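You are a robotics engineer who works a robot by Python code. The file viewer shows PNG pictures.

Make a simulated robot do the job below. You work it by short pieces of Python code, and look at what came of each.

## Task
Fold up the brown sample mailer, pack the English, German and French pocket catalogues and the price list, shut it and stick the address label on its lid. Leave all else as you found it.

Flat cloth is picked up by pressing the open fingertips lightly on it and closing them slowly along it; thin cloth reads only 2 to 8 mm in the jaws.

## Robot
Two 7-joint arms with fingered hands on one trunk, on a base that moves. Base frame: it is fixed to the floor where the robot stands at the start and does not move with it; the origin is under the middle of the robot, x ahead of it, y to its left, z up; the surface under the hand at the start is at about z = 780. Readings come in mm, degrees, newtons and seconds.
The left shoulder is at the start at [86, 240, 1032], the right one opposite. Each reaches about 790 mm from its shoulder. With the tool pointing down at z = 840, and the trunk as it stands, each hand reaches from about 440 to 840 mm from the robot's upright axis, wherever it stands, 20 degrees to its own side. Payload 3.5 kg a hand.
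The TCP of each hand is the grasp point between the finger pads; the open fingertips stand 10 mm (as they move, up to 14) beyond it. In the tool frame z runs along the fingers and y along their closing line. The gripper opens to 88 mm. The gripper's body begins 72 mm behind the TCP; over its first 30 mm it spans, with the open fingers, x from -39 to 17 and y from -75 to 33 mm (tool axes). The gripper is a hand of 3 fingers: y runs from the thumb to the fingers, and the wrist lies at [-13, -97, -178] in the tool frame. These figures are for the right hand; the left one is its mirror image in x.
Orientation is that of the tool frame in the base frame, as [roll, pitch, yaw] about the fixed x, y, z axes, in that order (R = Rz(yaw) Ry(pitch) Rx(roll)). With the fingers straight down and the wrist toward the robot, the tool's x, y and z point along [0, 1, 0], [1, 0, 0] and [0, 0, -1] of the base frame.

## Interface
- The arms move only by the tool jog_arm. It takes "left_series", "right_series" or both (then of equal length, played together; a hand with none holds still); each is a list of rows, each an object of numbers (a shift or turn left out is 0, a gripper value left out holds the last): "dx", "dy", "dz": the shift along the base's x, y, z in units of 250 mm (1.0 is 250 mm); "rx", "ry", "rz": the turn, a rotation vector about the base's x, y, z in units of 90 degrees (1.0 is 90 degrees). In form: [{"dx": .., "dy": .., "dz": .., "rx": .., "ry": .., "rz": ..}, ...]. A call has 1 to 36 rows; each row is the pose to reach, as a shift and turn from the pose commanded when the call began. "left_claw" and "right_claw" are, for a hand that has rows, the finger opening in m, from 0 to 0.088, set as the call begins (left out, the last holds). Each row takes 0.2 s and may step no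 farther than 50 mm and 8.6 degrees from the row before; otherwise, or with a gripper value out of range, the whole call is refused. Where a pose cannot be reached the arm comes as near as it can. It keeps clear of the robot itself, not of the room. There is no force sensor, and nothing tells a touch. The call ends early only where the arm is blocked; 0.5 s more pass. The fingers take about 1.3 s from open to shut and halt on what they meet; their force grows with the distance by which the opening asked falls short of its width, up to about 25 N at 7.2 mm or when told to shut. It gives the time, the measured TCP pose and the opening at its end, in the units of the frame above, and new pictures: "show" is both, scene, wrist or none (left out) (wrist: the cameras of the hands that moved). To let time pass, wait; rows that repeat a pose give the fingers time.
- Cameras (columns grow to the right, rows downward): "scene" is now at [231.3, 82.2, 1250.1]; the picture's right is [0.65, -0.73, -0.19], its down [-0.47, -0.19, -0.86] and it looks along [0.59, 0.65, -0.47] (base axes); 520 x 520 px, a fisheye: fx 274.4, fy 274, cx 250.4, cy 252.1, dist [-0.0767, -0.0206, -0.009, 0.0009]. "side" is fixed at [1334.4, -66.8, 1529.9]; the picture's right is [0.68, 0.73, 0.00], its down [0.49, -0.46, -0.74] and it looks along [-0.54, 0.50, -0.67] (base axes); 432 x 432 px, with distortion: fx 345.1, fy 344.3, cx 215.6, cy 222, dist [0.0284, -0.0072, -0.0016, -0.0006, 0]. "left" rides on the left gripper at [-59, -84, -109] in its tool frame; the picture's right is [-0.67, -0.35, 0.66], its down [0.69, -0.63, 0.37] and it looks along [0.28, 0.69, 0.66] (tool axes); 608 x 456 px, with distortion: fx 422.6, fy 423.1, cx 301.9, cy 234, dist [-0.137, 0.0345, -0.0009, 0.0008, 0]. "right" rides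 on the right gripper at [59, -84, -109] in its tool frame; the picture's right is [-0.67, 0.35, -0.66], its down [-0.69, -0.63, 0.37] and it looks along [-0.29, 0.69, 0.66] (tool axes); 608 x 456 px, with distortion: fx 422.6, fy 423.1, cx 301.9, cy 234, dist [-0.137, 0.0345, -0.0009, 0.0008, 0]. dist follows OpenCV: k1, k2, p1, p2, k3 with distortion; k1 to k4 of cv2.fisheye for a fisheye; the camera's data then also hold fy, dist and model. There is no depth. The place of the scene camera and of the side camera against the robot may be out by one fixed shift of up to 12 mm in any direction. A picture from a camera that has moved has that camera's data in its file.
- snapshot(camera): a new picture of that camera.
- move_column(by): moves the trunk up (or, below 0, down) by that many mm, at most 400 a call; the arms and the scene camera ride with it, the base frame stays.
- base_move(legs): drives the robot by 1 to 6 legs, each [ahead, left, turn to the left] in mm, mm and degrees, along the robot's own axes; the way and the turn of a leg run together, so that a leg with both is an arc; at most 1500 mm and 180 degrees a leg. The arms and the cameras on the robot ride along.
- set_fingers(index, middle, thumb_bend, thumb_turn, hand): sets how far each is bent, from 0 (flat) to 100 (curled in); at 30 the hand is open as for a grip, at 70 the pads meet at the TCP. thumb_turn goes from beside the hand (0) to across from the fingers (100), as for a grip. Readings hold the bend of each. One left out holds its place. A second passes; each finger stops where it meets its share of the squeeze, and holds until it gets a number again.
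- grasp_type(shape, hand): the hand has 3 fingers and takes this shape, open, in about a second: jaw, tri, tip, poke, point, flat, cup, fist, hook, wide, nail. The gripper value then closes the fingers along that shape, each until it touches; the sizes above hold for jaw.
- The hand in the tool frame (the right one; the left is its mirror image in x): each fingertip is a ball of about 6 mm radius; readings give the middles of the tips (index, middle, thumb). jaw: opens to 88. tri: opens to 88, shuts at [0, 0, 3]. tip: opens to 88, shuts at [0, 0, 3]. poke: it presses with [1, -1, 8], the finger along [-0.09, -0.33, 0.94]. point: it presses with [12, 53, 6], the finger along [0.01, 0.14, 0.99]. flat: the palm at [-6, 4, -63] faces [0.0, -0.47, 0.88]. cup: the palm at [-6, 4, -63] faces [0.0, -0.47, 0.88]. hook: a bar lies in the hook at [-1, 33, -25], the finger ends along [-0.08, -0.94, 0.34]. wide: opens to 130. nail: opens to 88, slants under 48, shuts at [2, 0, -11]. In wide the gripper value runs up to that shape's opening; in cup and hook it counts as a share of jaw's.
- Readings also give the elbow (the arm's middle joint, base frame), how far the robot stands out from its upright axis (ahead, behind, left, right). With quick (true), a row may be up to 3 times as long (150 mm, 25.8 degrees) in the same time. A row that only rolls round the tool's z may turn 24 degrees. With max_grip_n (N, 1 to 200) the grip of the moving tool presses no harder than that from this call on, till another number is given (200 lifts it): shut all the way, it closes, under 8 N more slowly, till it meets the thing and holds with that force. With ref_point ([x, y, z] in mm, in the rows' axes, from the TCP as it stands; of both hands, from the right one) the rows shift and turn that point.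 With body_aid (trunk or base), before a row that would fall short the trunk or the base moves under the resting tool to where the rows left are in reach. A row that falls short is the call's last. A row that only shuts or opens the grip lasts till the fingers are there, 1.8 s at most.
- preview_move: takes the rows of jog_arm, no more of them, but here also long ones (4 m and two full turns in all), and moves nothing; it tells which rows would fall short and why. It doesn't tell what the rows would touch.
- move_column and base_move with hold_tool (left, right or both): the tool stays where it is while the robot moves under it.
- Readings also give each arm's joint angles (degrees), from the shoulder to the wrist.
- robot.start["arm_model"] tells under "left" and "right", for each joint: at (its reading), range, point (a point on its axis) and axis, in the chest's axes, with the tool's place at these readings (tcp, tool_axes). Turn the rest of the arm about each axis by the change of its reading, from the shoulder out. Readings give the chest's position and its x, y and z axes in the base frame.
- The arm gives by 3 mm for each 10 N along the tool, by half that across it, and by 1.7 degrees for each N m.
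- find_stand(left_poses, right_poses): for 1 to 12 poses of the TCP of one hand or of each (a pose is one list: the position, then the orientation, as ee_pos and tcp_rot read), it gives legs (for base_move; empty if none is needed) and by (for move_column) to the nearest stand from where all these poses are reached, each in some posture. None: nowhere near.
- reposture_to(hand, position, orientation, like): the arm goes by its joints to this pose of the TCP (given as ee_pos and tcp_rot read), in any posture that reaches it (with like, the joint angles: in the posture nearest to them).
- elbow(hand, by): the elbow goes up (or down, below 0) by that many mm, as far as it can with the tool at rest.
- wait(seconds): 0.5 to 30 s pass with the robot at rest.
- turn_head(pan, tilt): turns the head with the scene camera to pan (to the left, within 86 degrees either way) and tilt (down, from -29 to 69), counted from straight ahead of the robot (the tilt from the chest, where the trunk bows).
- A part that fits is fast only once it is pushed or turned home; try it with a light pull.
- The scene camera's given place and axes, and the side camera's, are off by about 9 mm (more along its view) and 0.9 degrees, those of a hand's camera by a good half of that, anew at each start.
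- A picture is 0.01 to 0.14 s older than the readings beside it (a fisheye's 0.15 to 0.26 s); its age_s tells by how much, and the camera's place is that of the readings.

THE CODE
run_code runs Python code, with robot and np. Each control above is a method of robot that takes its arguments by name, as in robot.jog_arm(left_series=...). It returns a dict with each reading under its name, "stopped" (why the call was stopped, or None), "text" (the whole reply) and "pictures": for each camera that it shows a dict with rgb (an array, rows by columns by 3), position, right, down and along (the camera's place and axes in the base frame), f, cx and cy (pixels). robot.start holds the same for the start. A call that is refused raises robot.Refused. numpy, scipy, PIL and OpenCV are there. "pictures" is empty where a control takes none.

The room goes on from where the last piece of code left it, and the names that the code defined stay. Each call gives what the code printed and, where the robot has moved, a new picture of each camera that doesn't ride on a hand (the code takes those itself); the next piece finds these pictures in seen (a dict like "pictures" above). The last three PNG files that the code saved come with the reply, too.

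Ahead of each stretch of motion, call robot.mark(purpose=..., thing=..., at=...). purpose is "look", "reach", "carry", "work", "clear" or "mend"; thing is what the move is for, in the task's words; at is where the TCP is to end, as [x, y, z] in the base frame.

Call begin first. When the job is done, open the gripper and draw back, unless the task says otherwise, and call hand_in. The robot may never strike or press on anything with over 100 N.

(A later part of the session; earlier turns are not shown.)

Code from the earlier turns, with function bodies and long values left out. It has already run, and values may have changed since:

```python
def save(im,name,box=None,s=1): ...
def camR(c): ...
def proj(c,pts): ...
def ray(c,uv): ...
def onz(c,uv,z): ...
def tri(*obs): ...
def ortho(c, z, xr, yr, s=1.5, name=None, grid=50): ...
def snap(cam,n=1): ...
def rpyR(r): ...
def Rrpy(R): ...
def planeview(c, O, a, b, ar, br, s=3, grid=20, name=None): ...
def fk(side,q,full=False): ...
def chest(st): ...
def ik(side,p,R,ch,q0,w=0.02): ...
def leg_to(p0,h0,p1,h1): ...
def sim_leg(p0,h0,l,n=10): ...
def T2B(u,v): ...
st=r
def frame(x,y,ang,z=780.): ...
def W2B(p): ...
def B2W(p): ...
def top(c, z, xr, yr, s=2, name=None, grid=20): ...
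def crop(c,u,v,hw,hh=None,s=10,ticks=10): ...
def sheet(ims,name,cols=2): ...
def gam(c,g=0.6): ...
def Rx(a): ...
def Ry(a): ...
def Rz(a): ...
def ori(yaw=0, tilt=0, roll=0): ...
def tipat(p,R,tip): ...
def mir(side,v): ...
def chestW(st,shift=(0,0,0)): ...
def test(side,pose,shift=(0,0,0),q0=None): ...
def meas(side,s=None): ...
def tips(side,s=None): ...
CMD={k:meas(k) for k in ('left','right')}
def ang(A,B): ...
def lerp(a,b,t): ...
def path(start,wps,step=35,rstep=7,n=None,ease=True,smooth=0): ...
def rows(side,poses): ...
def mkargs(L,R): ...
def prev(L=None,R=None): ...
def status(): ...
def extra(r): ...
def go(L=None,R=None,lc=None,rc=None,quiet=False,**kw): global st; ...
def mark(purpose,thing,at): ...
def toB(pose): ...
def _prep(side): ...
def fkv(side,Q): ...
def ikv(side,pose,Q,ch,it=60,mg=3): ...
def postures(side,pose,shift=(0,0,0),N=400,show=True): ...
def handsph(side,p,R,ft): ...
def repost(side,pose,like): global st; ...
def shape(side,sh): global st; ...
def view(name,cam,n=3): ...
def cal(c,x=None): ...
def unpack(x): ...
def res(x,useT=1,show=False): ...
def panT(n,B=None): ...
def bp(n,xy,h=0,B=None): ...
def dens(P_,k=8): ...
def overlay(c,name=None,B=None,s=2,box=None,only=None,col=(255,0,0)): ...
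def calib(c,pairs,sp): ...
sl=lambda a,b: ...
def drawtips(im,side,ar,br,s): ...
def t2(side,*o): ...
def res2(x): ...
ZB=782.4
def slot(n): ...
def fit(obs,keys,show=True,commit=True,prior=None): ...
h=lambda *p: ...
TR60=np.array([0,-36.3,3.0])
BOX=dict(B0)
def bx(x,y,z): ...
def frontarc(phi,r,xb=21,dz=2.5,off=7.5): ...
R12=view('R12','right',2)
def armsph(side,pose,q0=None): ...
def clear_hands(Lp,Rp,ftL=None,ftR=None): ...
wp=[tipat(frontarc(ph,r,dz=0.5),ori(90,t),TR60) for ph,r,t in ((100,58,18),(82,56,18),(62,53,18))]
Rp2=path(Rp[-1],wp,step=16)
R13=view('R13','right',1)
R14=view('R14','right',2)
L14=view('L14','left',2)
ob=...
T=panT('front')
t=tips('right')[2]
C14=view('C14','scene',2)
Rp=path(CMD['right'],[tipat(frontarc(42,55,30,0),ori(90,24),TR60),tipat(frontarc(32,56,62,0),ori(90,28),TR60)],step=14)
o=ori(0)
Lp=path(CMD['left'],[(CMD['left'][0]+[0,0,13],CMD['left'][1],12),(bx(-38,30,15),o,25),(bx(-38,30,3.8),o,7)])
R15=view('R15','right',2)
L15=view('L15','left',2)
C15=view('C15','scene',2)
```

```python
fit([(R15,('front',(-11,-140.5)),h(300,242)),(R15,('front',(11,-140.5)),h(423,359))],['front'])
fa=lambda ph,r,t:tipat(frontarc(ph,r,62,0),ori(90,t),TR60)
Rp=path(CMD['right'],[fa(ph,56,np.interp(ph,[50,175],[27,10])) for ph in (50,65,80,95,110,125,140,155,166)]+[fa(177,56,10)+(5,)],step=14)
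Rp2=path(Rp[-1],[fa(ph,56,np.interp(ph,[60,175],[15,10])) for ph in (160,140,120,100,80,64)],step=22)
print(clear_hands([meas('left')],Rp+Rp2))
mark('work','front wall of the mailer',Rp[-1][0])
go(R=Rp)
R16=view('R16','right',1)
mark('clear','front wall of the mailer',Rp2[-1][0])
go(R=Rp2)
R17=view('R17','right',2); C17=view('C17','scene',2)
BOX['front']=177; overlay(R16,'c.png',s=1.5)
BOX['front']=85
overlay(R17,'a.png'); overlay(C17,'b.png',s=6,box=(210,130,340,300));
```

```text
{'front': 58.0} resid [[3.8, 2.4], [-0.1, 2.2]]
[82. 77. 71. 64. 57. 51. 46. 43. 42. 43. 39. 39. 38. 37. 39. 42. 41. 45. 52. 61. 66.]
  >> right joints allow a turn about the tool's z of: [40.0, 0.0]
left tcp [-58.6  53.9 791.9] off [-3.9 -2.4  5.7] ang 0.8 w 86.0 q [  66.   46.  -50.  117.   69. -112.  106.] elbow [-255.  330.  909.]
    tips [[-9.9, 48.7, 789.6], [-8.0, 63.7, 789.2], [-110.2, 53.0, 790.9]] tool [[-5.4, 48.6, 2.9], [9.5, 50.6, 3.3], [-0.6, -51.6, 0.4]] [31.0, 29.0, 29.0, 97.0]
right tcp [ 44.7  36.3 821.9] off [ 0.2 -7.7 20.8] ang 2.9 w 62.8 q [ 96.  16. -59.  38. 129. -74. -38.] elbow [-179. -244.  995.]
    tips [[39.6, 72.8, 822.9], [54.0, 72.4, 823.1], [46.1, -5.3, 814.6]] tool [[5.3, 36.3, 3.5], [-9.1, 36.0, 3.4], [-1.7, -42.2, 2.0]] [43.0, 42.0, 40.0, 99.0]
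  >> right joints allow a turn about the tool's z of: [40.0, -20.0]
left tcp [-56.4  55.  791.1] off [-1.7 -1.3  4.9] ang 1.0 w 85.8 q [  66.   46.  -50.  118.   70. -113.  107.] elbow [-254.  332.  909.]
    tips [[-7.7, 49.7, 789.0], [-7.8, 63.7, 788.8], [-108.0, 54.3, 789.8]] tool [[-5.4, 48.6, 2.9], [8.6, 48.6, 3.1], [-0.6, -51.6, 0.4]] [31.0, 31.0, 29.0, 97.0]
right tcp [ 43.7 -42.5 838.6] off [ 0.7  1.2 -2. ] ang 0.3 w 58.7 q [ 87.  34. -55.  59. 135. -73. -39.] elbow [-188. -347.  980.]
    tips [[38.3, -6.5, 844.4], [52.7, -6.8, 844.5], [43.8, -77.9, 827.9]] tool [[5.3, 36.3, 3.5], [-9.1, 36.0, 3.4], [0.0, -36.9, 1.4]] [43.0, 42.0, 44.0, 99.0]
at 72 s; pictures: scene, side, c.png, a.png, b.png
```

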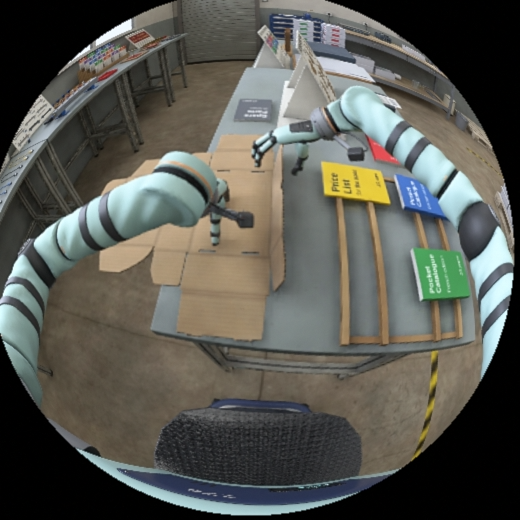

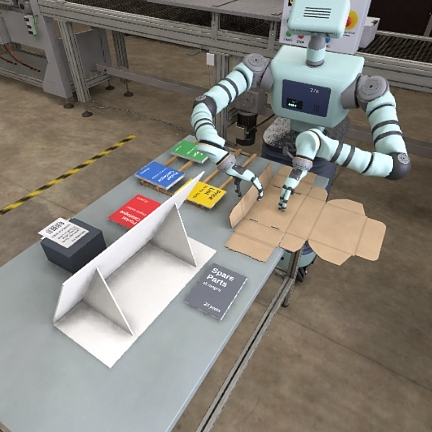

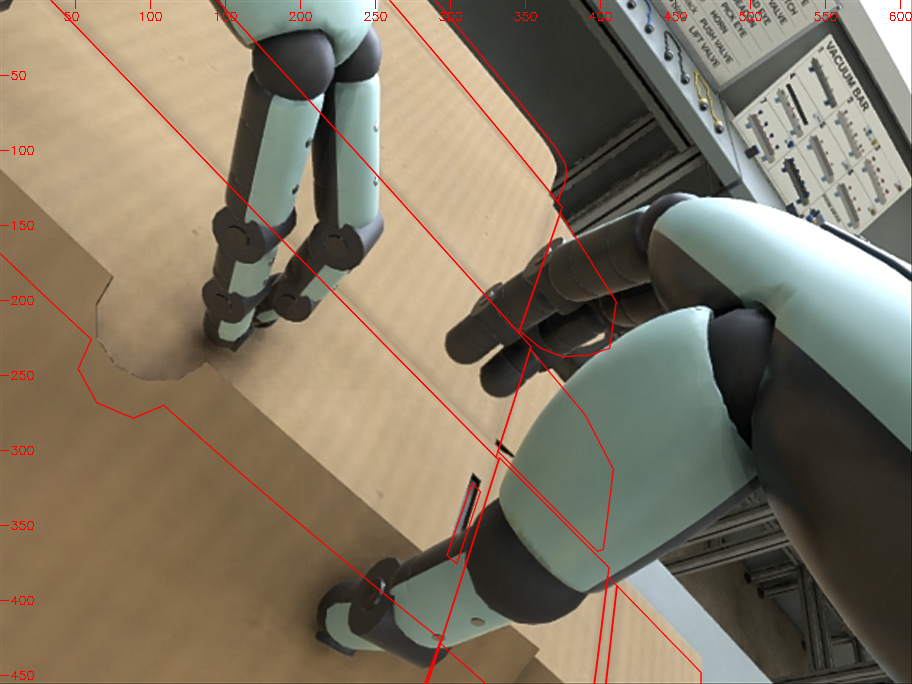

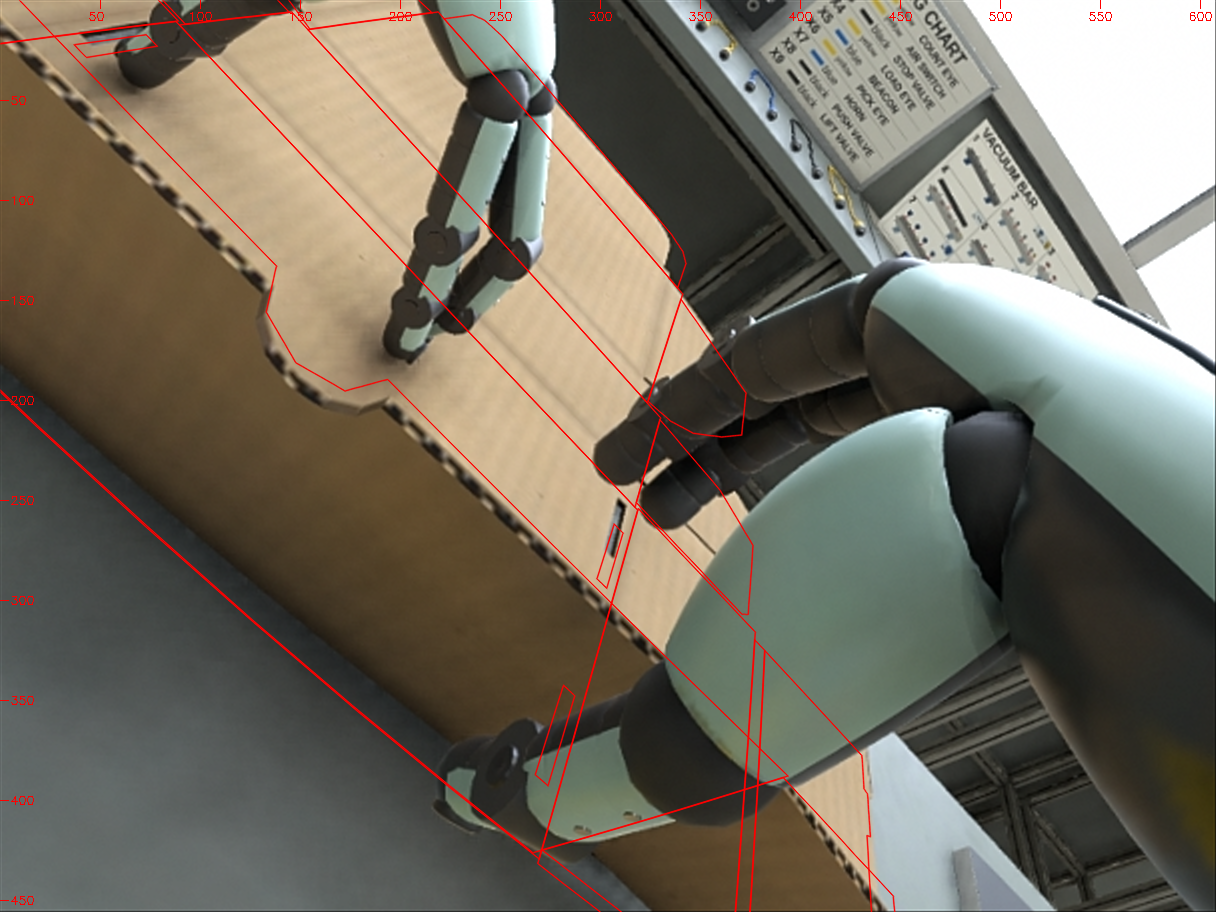

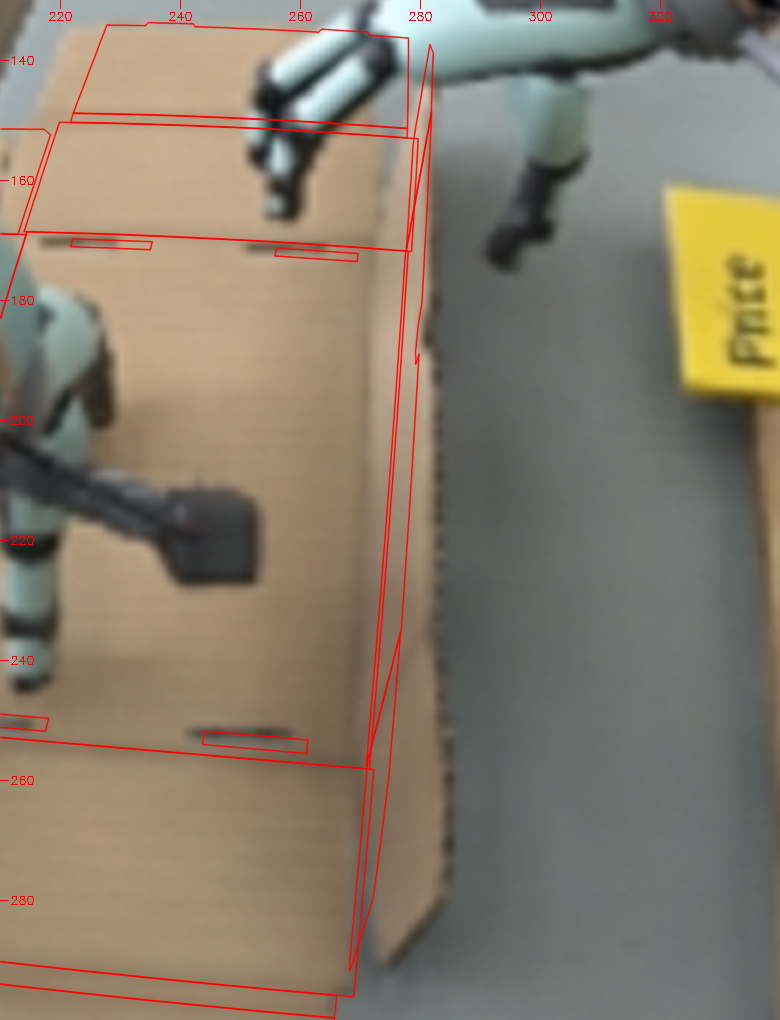

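```python
L17=view('L17','left',2)
BOX.update(x=-16,y=32,a=1,front=77)
ob=[(R17,('front',(-11,-140.5)),h(271,285)),(R17,('front',(11,-140.5)),h(391,398)),(R17,slot('FB-+'),h(620,498)),(R17,slot('FB+-'),h(613,557)),(R17,slot('NB--'),h(80,35)),
(C17,('base',(-104.3,-38)),(210+240/6,130+734/6)),(C17,('base',(104.3,38)),(210+80/6,130+242/6)),(C17,('base',(104.3,-38)),(210+287/6,130+248/6))]
fit(ob,['x','y','a','front'])
B2=dict(BOX); BOX['front']=150
f=lambda *p:(p[0]/1.5,p[1]/1.5)
fit([(R16,('front',(-11,-140.5)),f(112,275)),(R16,('front',(11,-140.5)),f(207,363)),(R16,('front',(108.2,-140.5)),f(538,650)),(R16,slot('FB-+'),f(474,473))],['y','front'],commit=False)
BOX=B2
overlay(R17,'a.png'); overlay(L17,'b.png'); overlay(C17,'c.png',s=4,box=(70,100,370,360));
```

```text
{'x': -18.2, 'y': 34.5, 'a': 1.1, 'front': 76.4} resid [[1.6, 0.9], [-1.4, -0.4], [-2.6, -0.1], [-1.6, 1.1], [0.7, 0.7], [-0.5, 1.1], [-0.6, 0.8], [-0.9, 0.6]]
{'y': 26.5, 'front': 142.6} resid [[0.0, 4.2], [0.6, 2.5], [3.1, -3.1], [-3.0, -3.2]]
at 72 s; pictures: a.png, b.png, c.png
```

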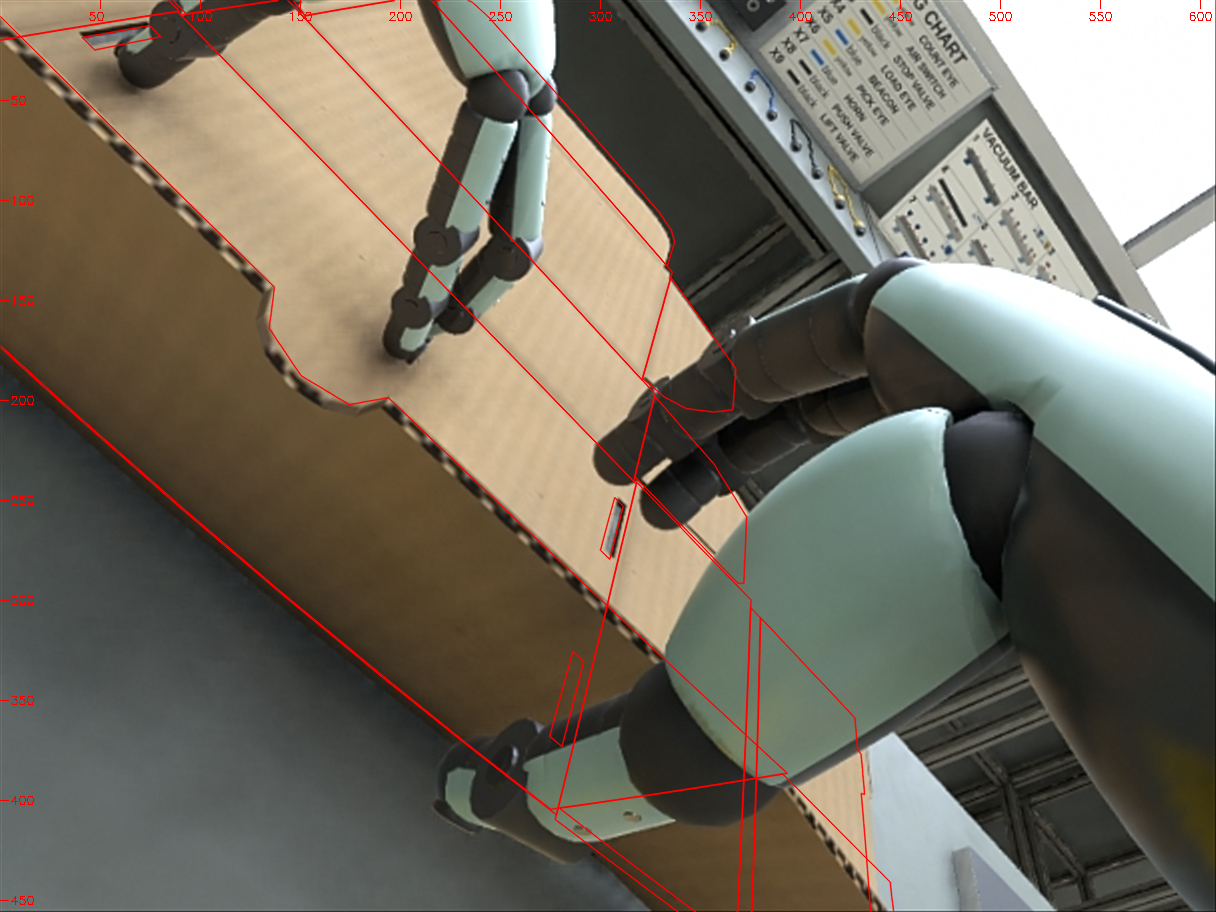

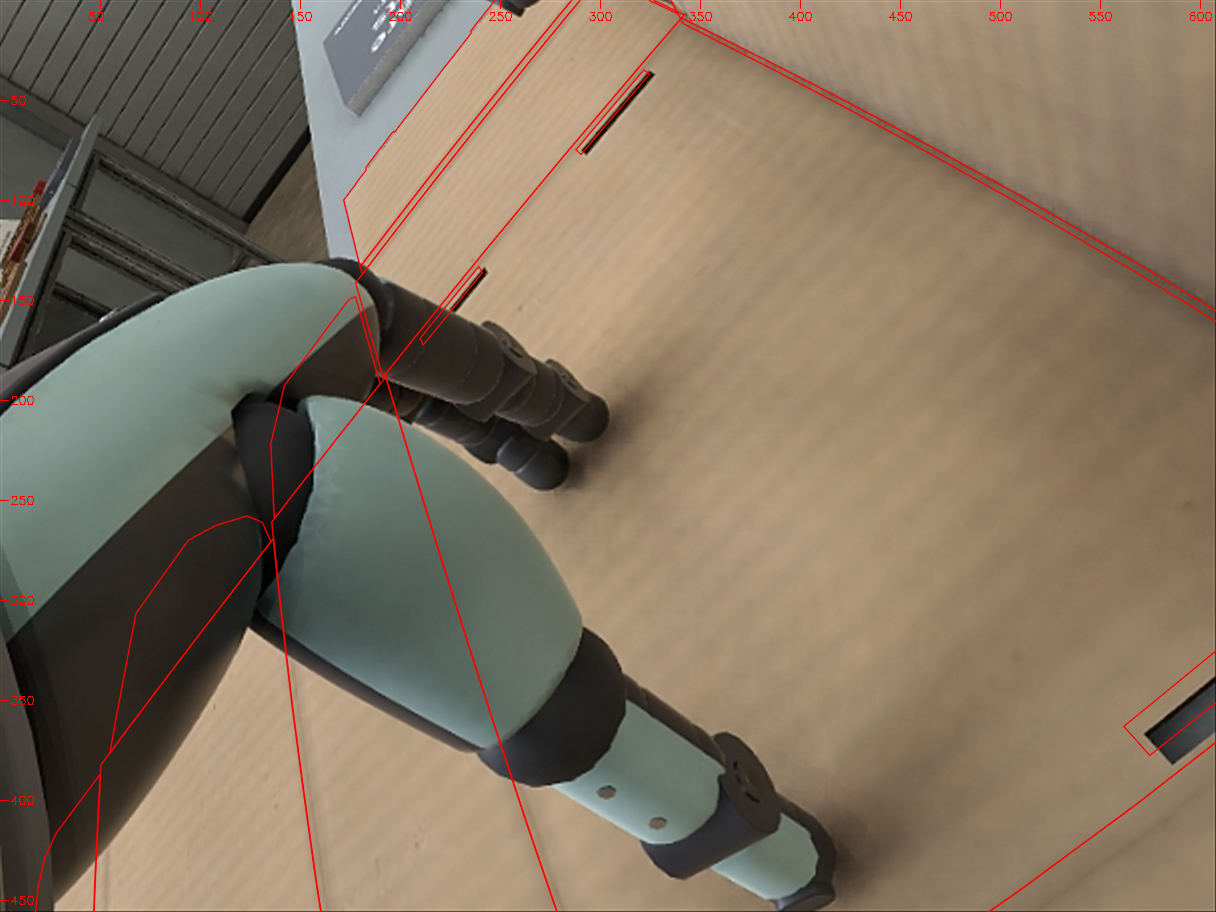

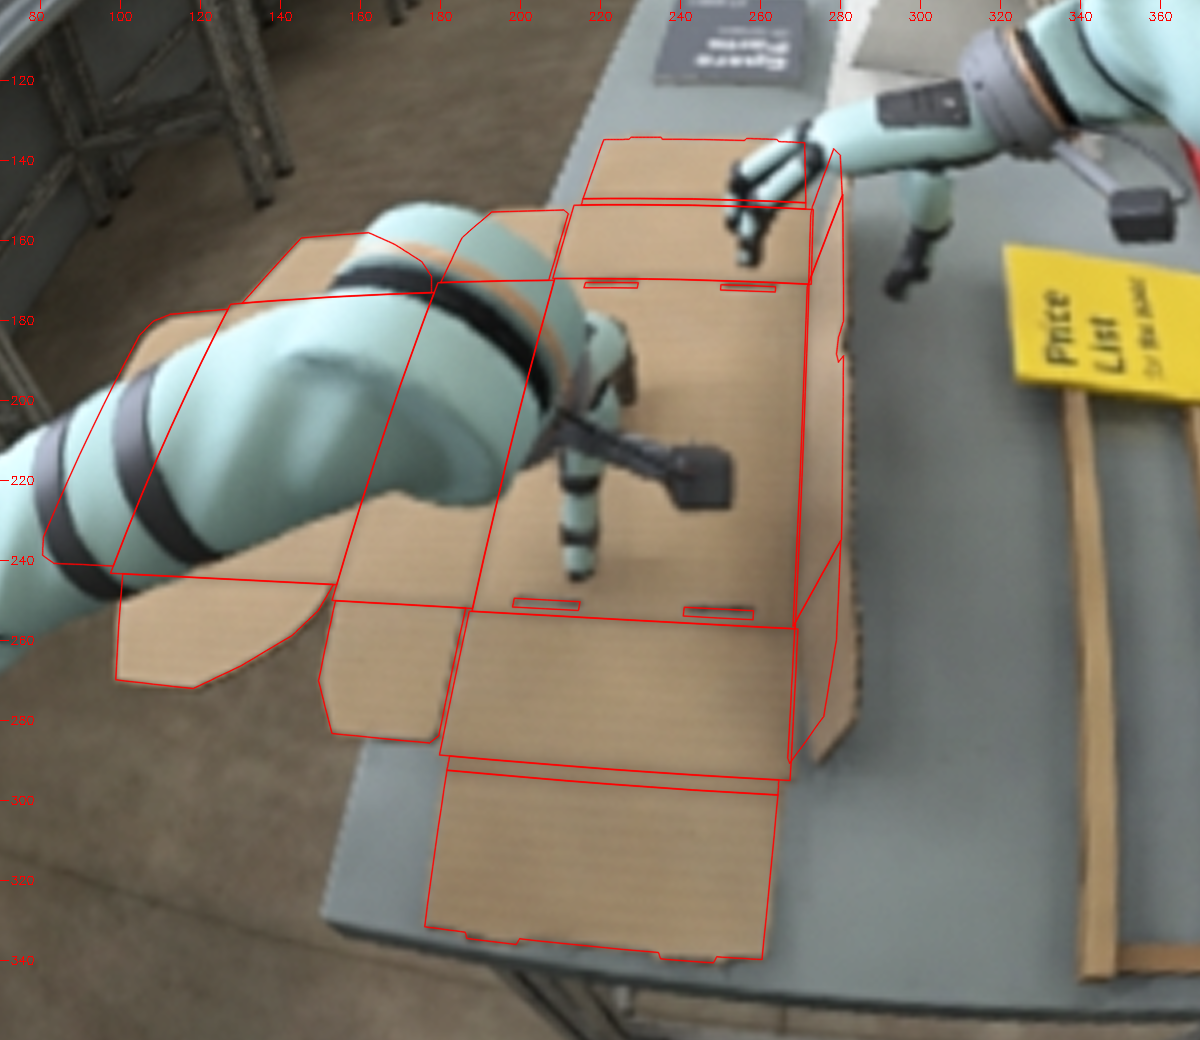

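```python
BOX.update(x=-17.5,y=34.2,a=1.1,front=75.5)
S17=view('S17','side',3)
for e in (-12,):
    B=dict(BOX); B.update(efN=e,efF=e)
    sheet([overlay(C17,None,B,6,(230,130,330,300),only=['front','efN','efF']),overlay(S17,None,B,7,(215,150,300,240),only=['front','efN','efF'])],'a.png')
IX88=np.array([4.7,49.5,2.])
def eararc(sx,sy,th,r,yh,z,off=8):
    # centre of a fingertip that pushes an ear (sx: far +1/near -1, sy: back +1/front -1) at ear angle th
    t=np.radians(th); return bx(sx*(108.2+r*np.cos(t)+off*np.sin(t)),sy*(yh-(r*np.sin(t)-off*np.cos(t))),z)
o=ori(90,0)
wp=[(CMD['right'][0]+[8,-8,28],ori(90,10)),tipat(bx(150,-100,84),o,IX88),tipat(bx(158,-106,60),o,IX88)+(20,),tipat(bx(158,-105,36),o,IX88)+(15,)]
Ra=path(CMD['right'],wp,step=30,smooth=0.5)
Rb=path(Ra[-1],[tipat(eararc(1,-1,th,50,yh,36),o,IX88) for th,yh in ((-10,81),(10,77),(30,73),(50,72),(70,72),(90,73),(110,76),(125,78),(140,80))],step=13)
prev(R=Ra+Rb); print(len(Ra),len(Rb),clear_hands([meas('left')],Ra+Rb,ftR=[[4.6,49.8,1.8],[-9.5,49.5,2.9],[0,-50,1]]))
for p in (Ra[-1],Rb[4],Rb[-1]): print(armsph('right',p)[2:])
```

```text
right hand would fall short: row 4, 5, 6, 7, 8, 9, 10, 11, 12, 13, 14, 15, 16, 17, 18, 19 (row 4: the arm is stretched; short by 12.0 mm and 1.0 degrees; another posture of the arm reaches the last pose; with body_aid the robot looks for a place from which the rows are in reach)
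right fingertips at the last pose, as now bent (base frame): [[796.0, 623.0, 817.0], [800.0, 609.0, 817.0], [728.0, 596.0, 818.0]]
9 13 [ 68.  89. 113. 139. 165. 179. 182. 180. 179. 174. 168. 162. 155. 146. 136. 125. 112. 100.  90.  82.  77.  76.]
(array([ 97.9,  22.7, -59.9,  20. , 138.5, -90.7, -51.2]), np.float64(47.24549435902035))
(array([ 99.1,  17.9, -60.8,  20. , 136.4, -86.6, -49. ]), np.float64(50.220189354226946))
(array([ 95.5,  26.4, -62.4,  42.6, 132.6, -82.5, -36.3]), np.float64(2.5835350457347666e-13))
at 72 s; pictures: scene, side, a.png
```

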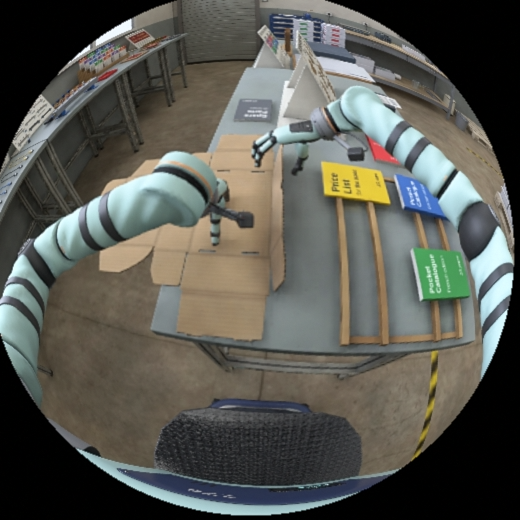

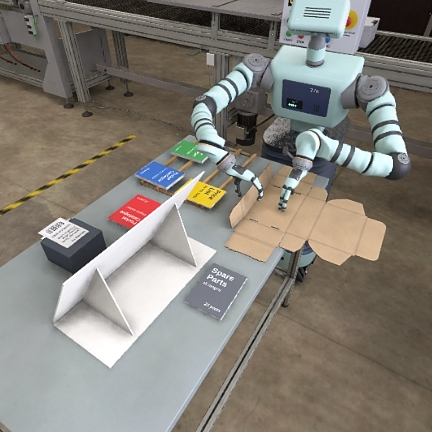

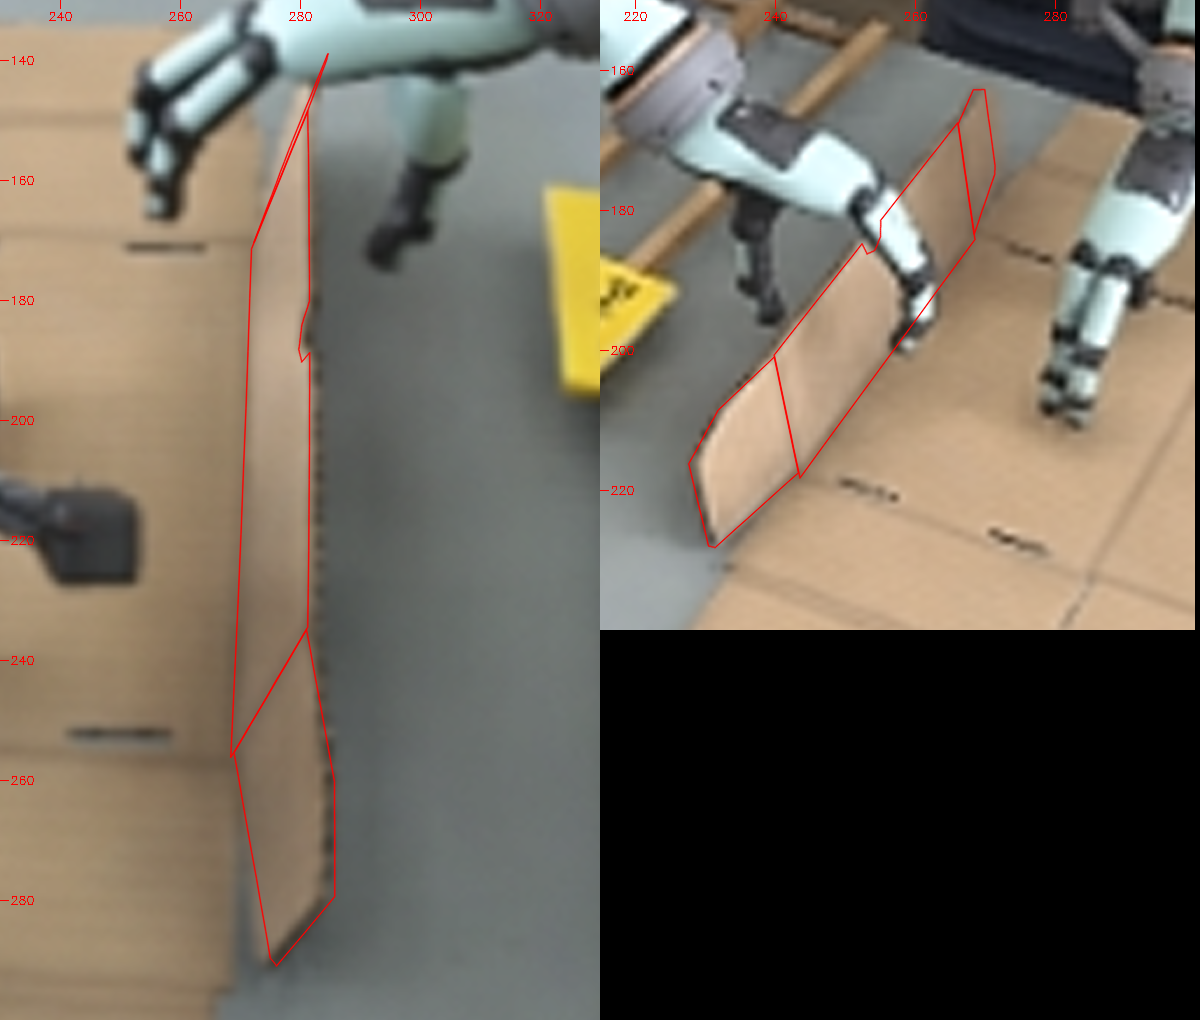

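```python
BOX.update(efN=-11,efF=-11)
def wallgrip(phi,r=45,xb=32,B=None):
    B=dict(B or BOX); B['front']=phi
    return (bp('front',(xb,-71.3-r),-1,B),ori(90+B['a'],90-phi))
g=wallgrip(75.5)
Rp=path(CMD['right'],[g],n=4); Rp+= [Rp[-1]]*3
print(clear_hands([meas('left')],Rp))
mark('reach','front wall of the mailer',g[0])
go(R=Rp,rc=0)
```

```text
[62. 57. 53. 52. 52. 52. 52.]
  >> right joints allow a turn about the tool's z of: [40.0, -40.0]
left tcp [-56.2  54.9 790.7] off [-1.5 -1.3  4.5] ang 1.0 w 86.7 q [  66.   46.  -50.  118.   70. -113.  107.] elbow [-258.  333.  912.]
    tips [[-7.5, 49.6, 788.6], [-4.4, 64.0, 788.7], [-107.8, 54.2, 789.4]] tool [[-5.4, 48.6, 2.9], [9.0, 51.8, 2.9], [-0.6, -51.6, 0.4]] [31.0, 29.0, 29.0, 97.0]
right tcp [ 15.9 -47.8 824.8] off [-0.2 -0.1 -0.2] ang 0.2 w 0.0 q [ 84.  38. -58.  69. 133. -68. -38.] elbow [-192. -372.  971.]
    tips [[10.7, -44.7, 821.4], [24.7, -43.4, 822.2], [16.5, -56.4, 819.3]] tool [[5.2, 2.3, 4.1], [-8.9, 3.5, 3.6], [-0.4, -9.7, 3.2]] [71.0, 71.0, 68.0, 100.0]
at 75 s; pictures: scene, side
```

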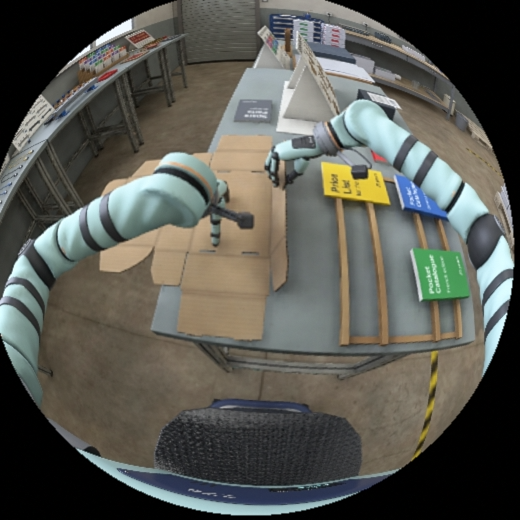

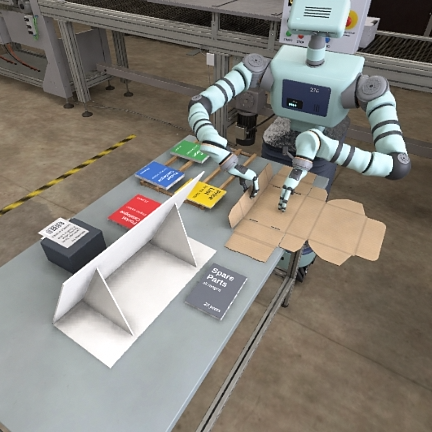

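```python
def wallgrip2(phi,B=None,dz=0):
    p,R=wallgrip(phi,B=B); return (p+R@np.array([0,3.3,0])+[0,0,dz],R)
Bn=dict(BOX); Bn.update(x=BOX['x']-32,a=0.)
Rp=path(CMD['right'],[wallgrip2(90)],n=3)
Rp+=[Rp[-1]]+path(Rp[-1],[wallgrip2(90,Bn,0.5)],n=6)+[wallgrip2(90,Bn,-2.5)]
BOX.update(Bn); BOX['front']=90
IXL=np.array([-4.8,48.6,2.1]); MDL=np.array([9.3,49.6,2.9])
oL=ori(-90)
Lp=[CMD['left']]*2+path(CMD['left'],[(CMD['left'][0]+[-3,0,25],ori(-5),15),(CMD['left'][0]+[-50,0,70],ori(-35)),tipat(bx(-160,-70,92),ori(-80),IXL),tipat(bx(-168,-101,84),oL,IXL)],step=30,rstep=7.5,smooth=0.5)
print(len(Lp),clear_hands(Lp,Rp)); prev(Lp,Rp)
mark('carry','brown sample mailer',Rp[-1][0])
go(Lp,Rp)
R18=view('R18','right',2); L18=view('L18','left',2); C18=view('C18','scene',2)
overlay(R18,'a.png'); overlay(L18,'b.png'); overlay(C18,'c.png',s=4,box=(70,100,370,380));
```

```text
17 [ 70.  62.  54.  50.  47.  45.  44.  46.  47.  54.  70.  89. 109. 114. 118. 111. 107.]
every row is in reach
left fingertips at the last pose, as now bent (base frame): [[669.0, 873.0, 868.0], [670.0, 859.0, 867.0], [766.0, 898.0, 869.0]]
right fingertips at the last pose, as now bent (base frame): [[761.0, 696.0, 821.0], [766.0, 683.0, 820.0], [751.0, 688.0, 821.0]]
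  >> left joints allow a turn about the tool's z of: [80.0, -50.0]
  >> right joints allow a turn about the tool's z of: [150.0, -60.0]
left tcp [-213.9  -19.   870.4] off [-1.2 -0.8  1.9] ang 0.3 w 86.4 q [ 69.  47. -38. 131. 113. -95.  26.] elbow [-249.  336.  929.]
    tips [[-219.2, -67.6, 867.5], [-204.5, -69.0, 867.4], [-214.6, 32.6, 870.0]] tool [[-5.4, 48.6, 2.9], [9.3, 50.0, 3.0], [-0.6, -51.6, 0.4]] [31.0, 30.0, 29.0, 97.0]
right tcp [-18.  -33.4 824.9] off [-0.5  0.4  1. ] ang 0.2 w 0.0 q [ 93.  39. -67.  78. 123. -70. -18.] elbow [-181. -359. 1007.]
    tips [[-23.3, -32.6, 821.7], [-8.6, -34.1, 821.8], [-18.4, -43.2, 823.4]] tool [[5.2, 0.8, 3.2], [-9.5, -0.7, 3.1], [0.4, -9.8, 1.5]] [71.0, 72.0, 67.0, 100.0]
at 79 s; pictures: scene, side, a.png, b.png, c.png
```

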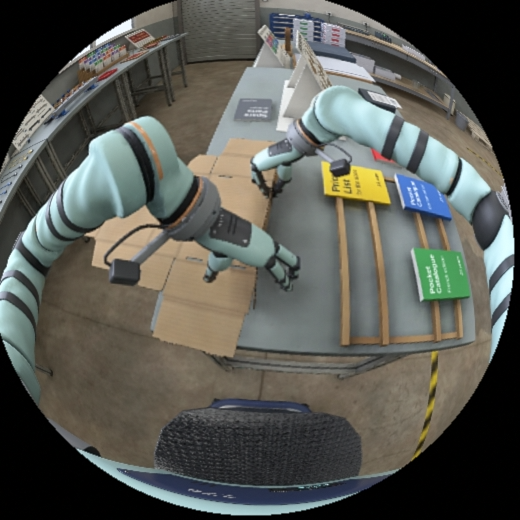

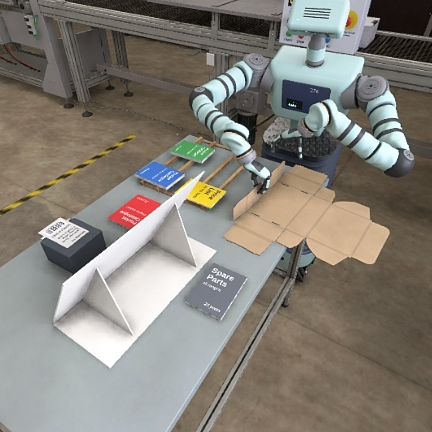

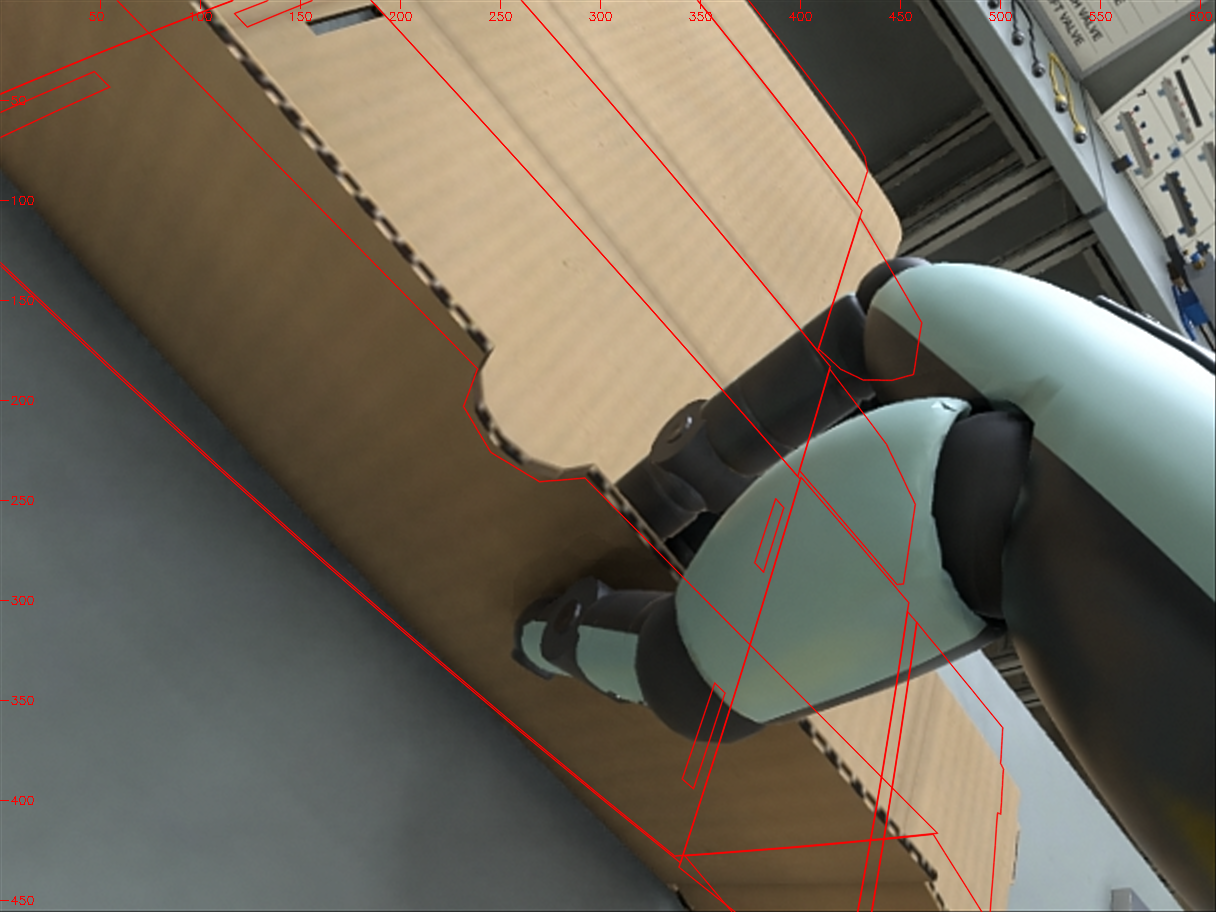

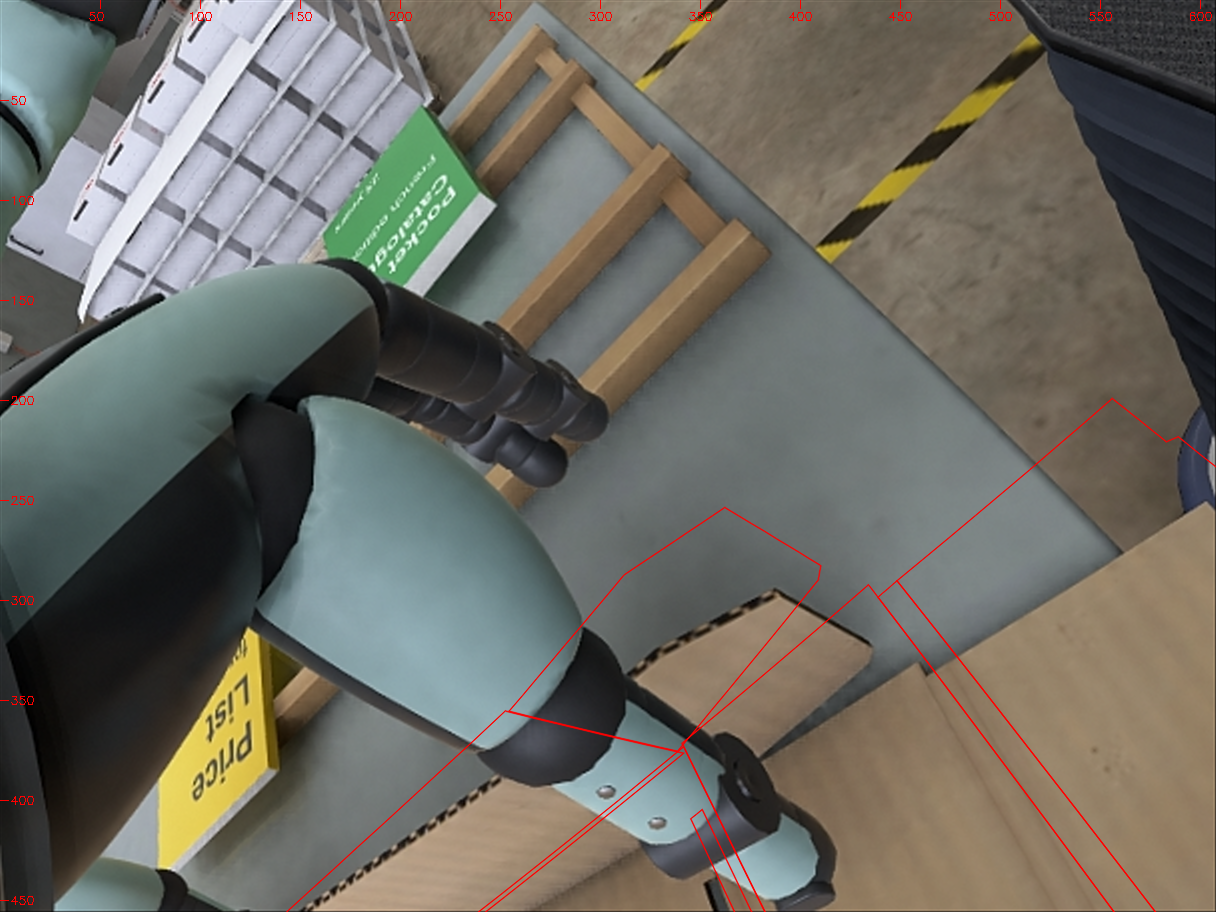

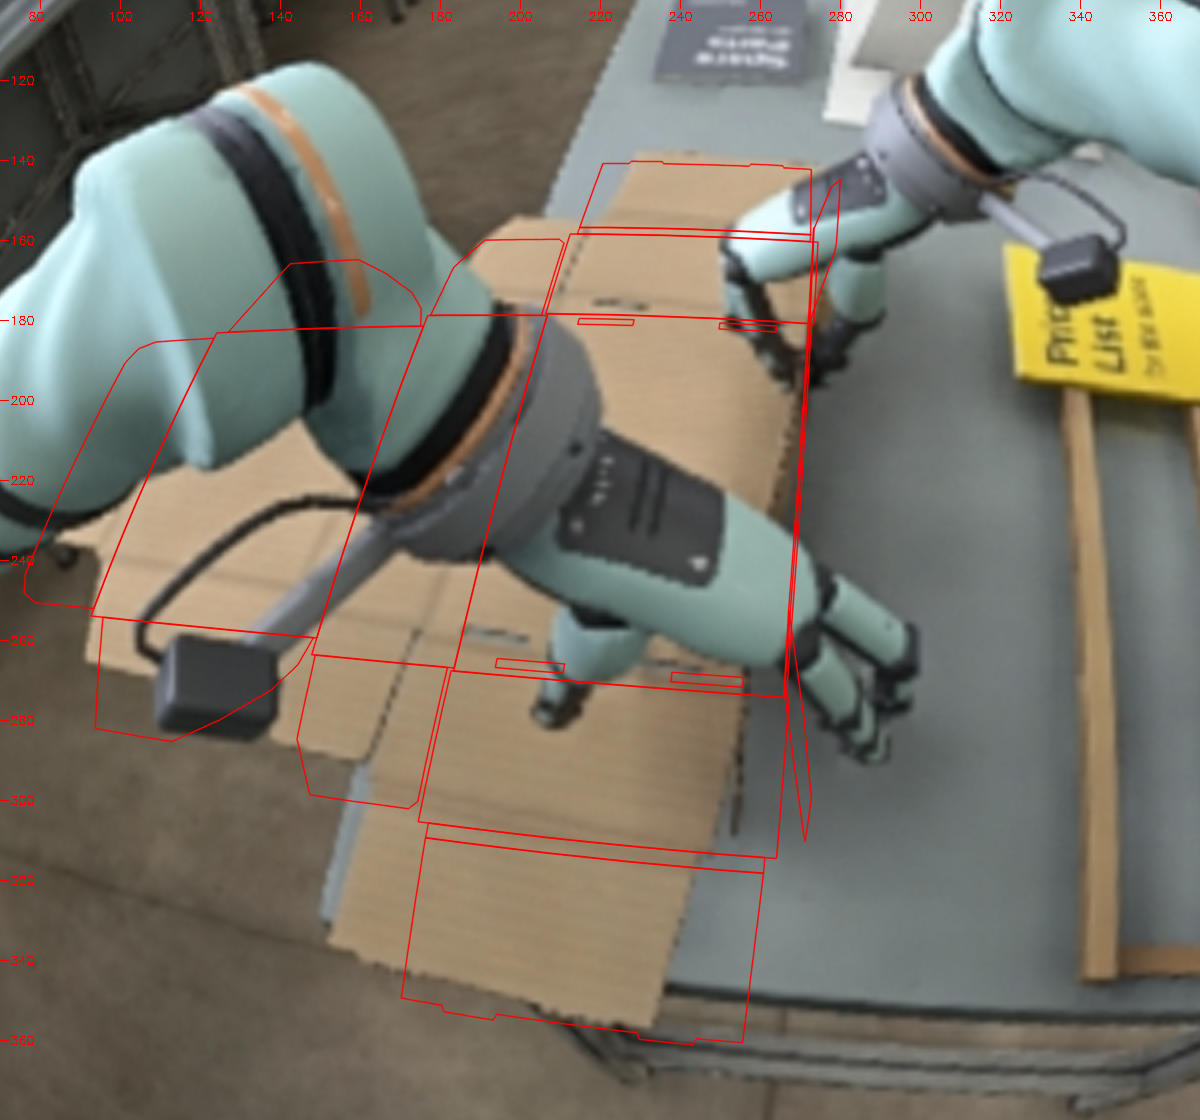

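```python
BOX.update(x=-42,y=38,a=-7)
ob=[(R18,('front',(-11,-140.5)),h(495,347)),(R18,('front',(11,-140.5)),h(598,466)),(R18,slot('NB--'),h(305,22)),(R18,slot('NB+-'),h(317,35)),
(L18,('outN',(-179.7,-72.5)),h(919,662)),(L18,('inN',(-254.2,-66)),h(1207,502)),(L18,('efN',(-174.7,-124)),h(776,590)),(C18,('base',(104.3,38)),(70+621/4,100+304/4)),(C18,('base',(-104.3,38)),(70+497/4,100+636/4))]
fit(ob,['x','y','a','front','efN'])
overlay(L18,'a.png'); overlay(C18,'b.png',s=4,box=(70,100,370,380))
print('table edge',B2W(onz(cal(L18),[h(1121,551),h(833,262),h(540,3)],ZB-2.5)))
print(bp('inN',[(-254.2,-66),(-254.2,66)]))
```

```text
{'x': -41.5, 'y': 41.7, 'a': -5.6, 'front': 87.3, 'efN': -8.6} resid [[2.1, 1.7], [-0.8, -0.3], [0.8, 1.7], [0.3, 1.8], [0.4, 0.8], [2.0, -3.7], [1.2, -0.9], [-1.7, 0.8], [-0.4, 0.5]]
table edge [[-279.4   -3.5  779.9]
 [-284.8 -134.4  779.9]
 [-294.5 -484.2  779.9]]
[[-301.     1.   782.4]
 [-288.   132.4  782.4]]
at 79 s; pictures: a.png, b.png
```

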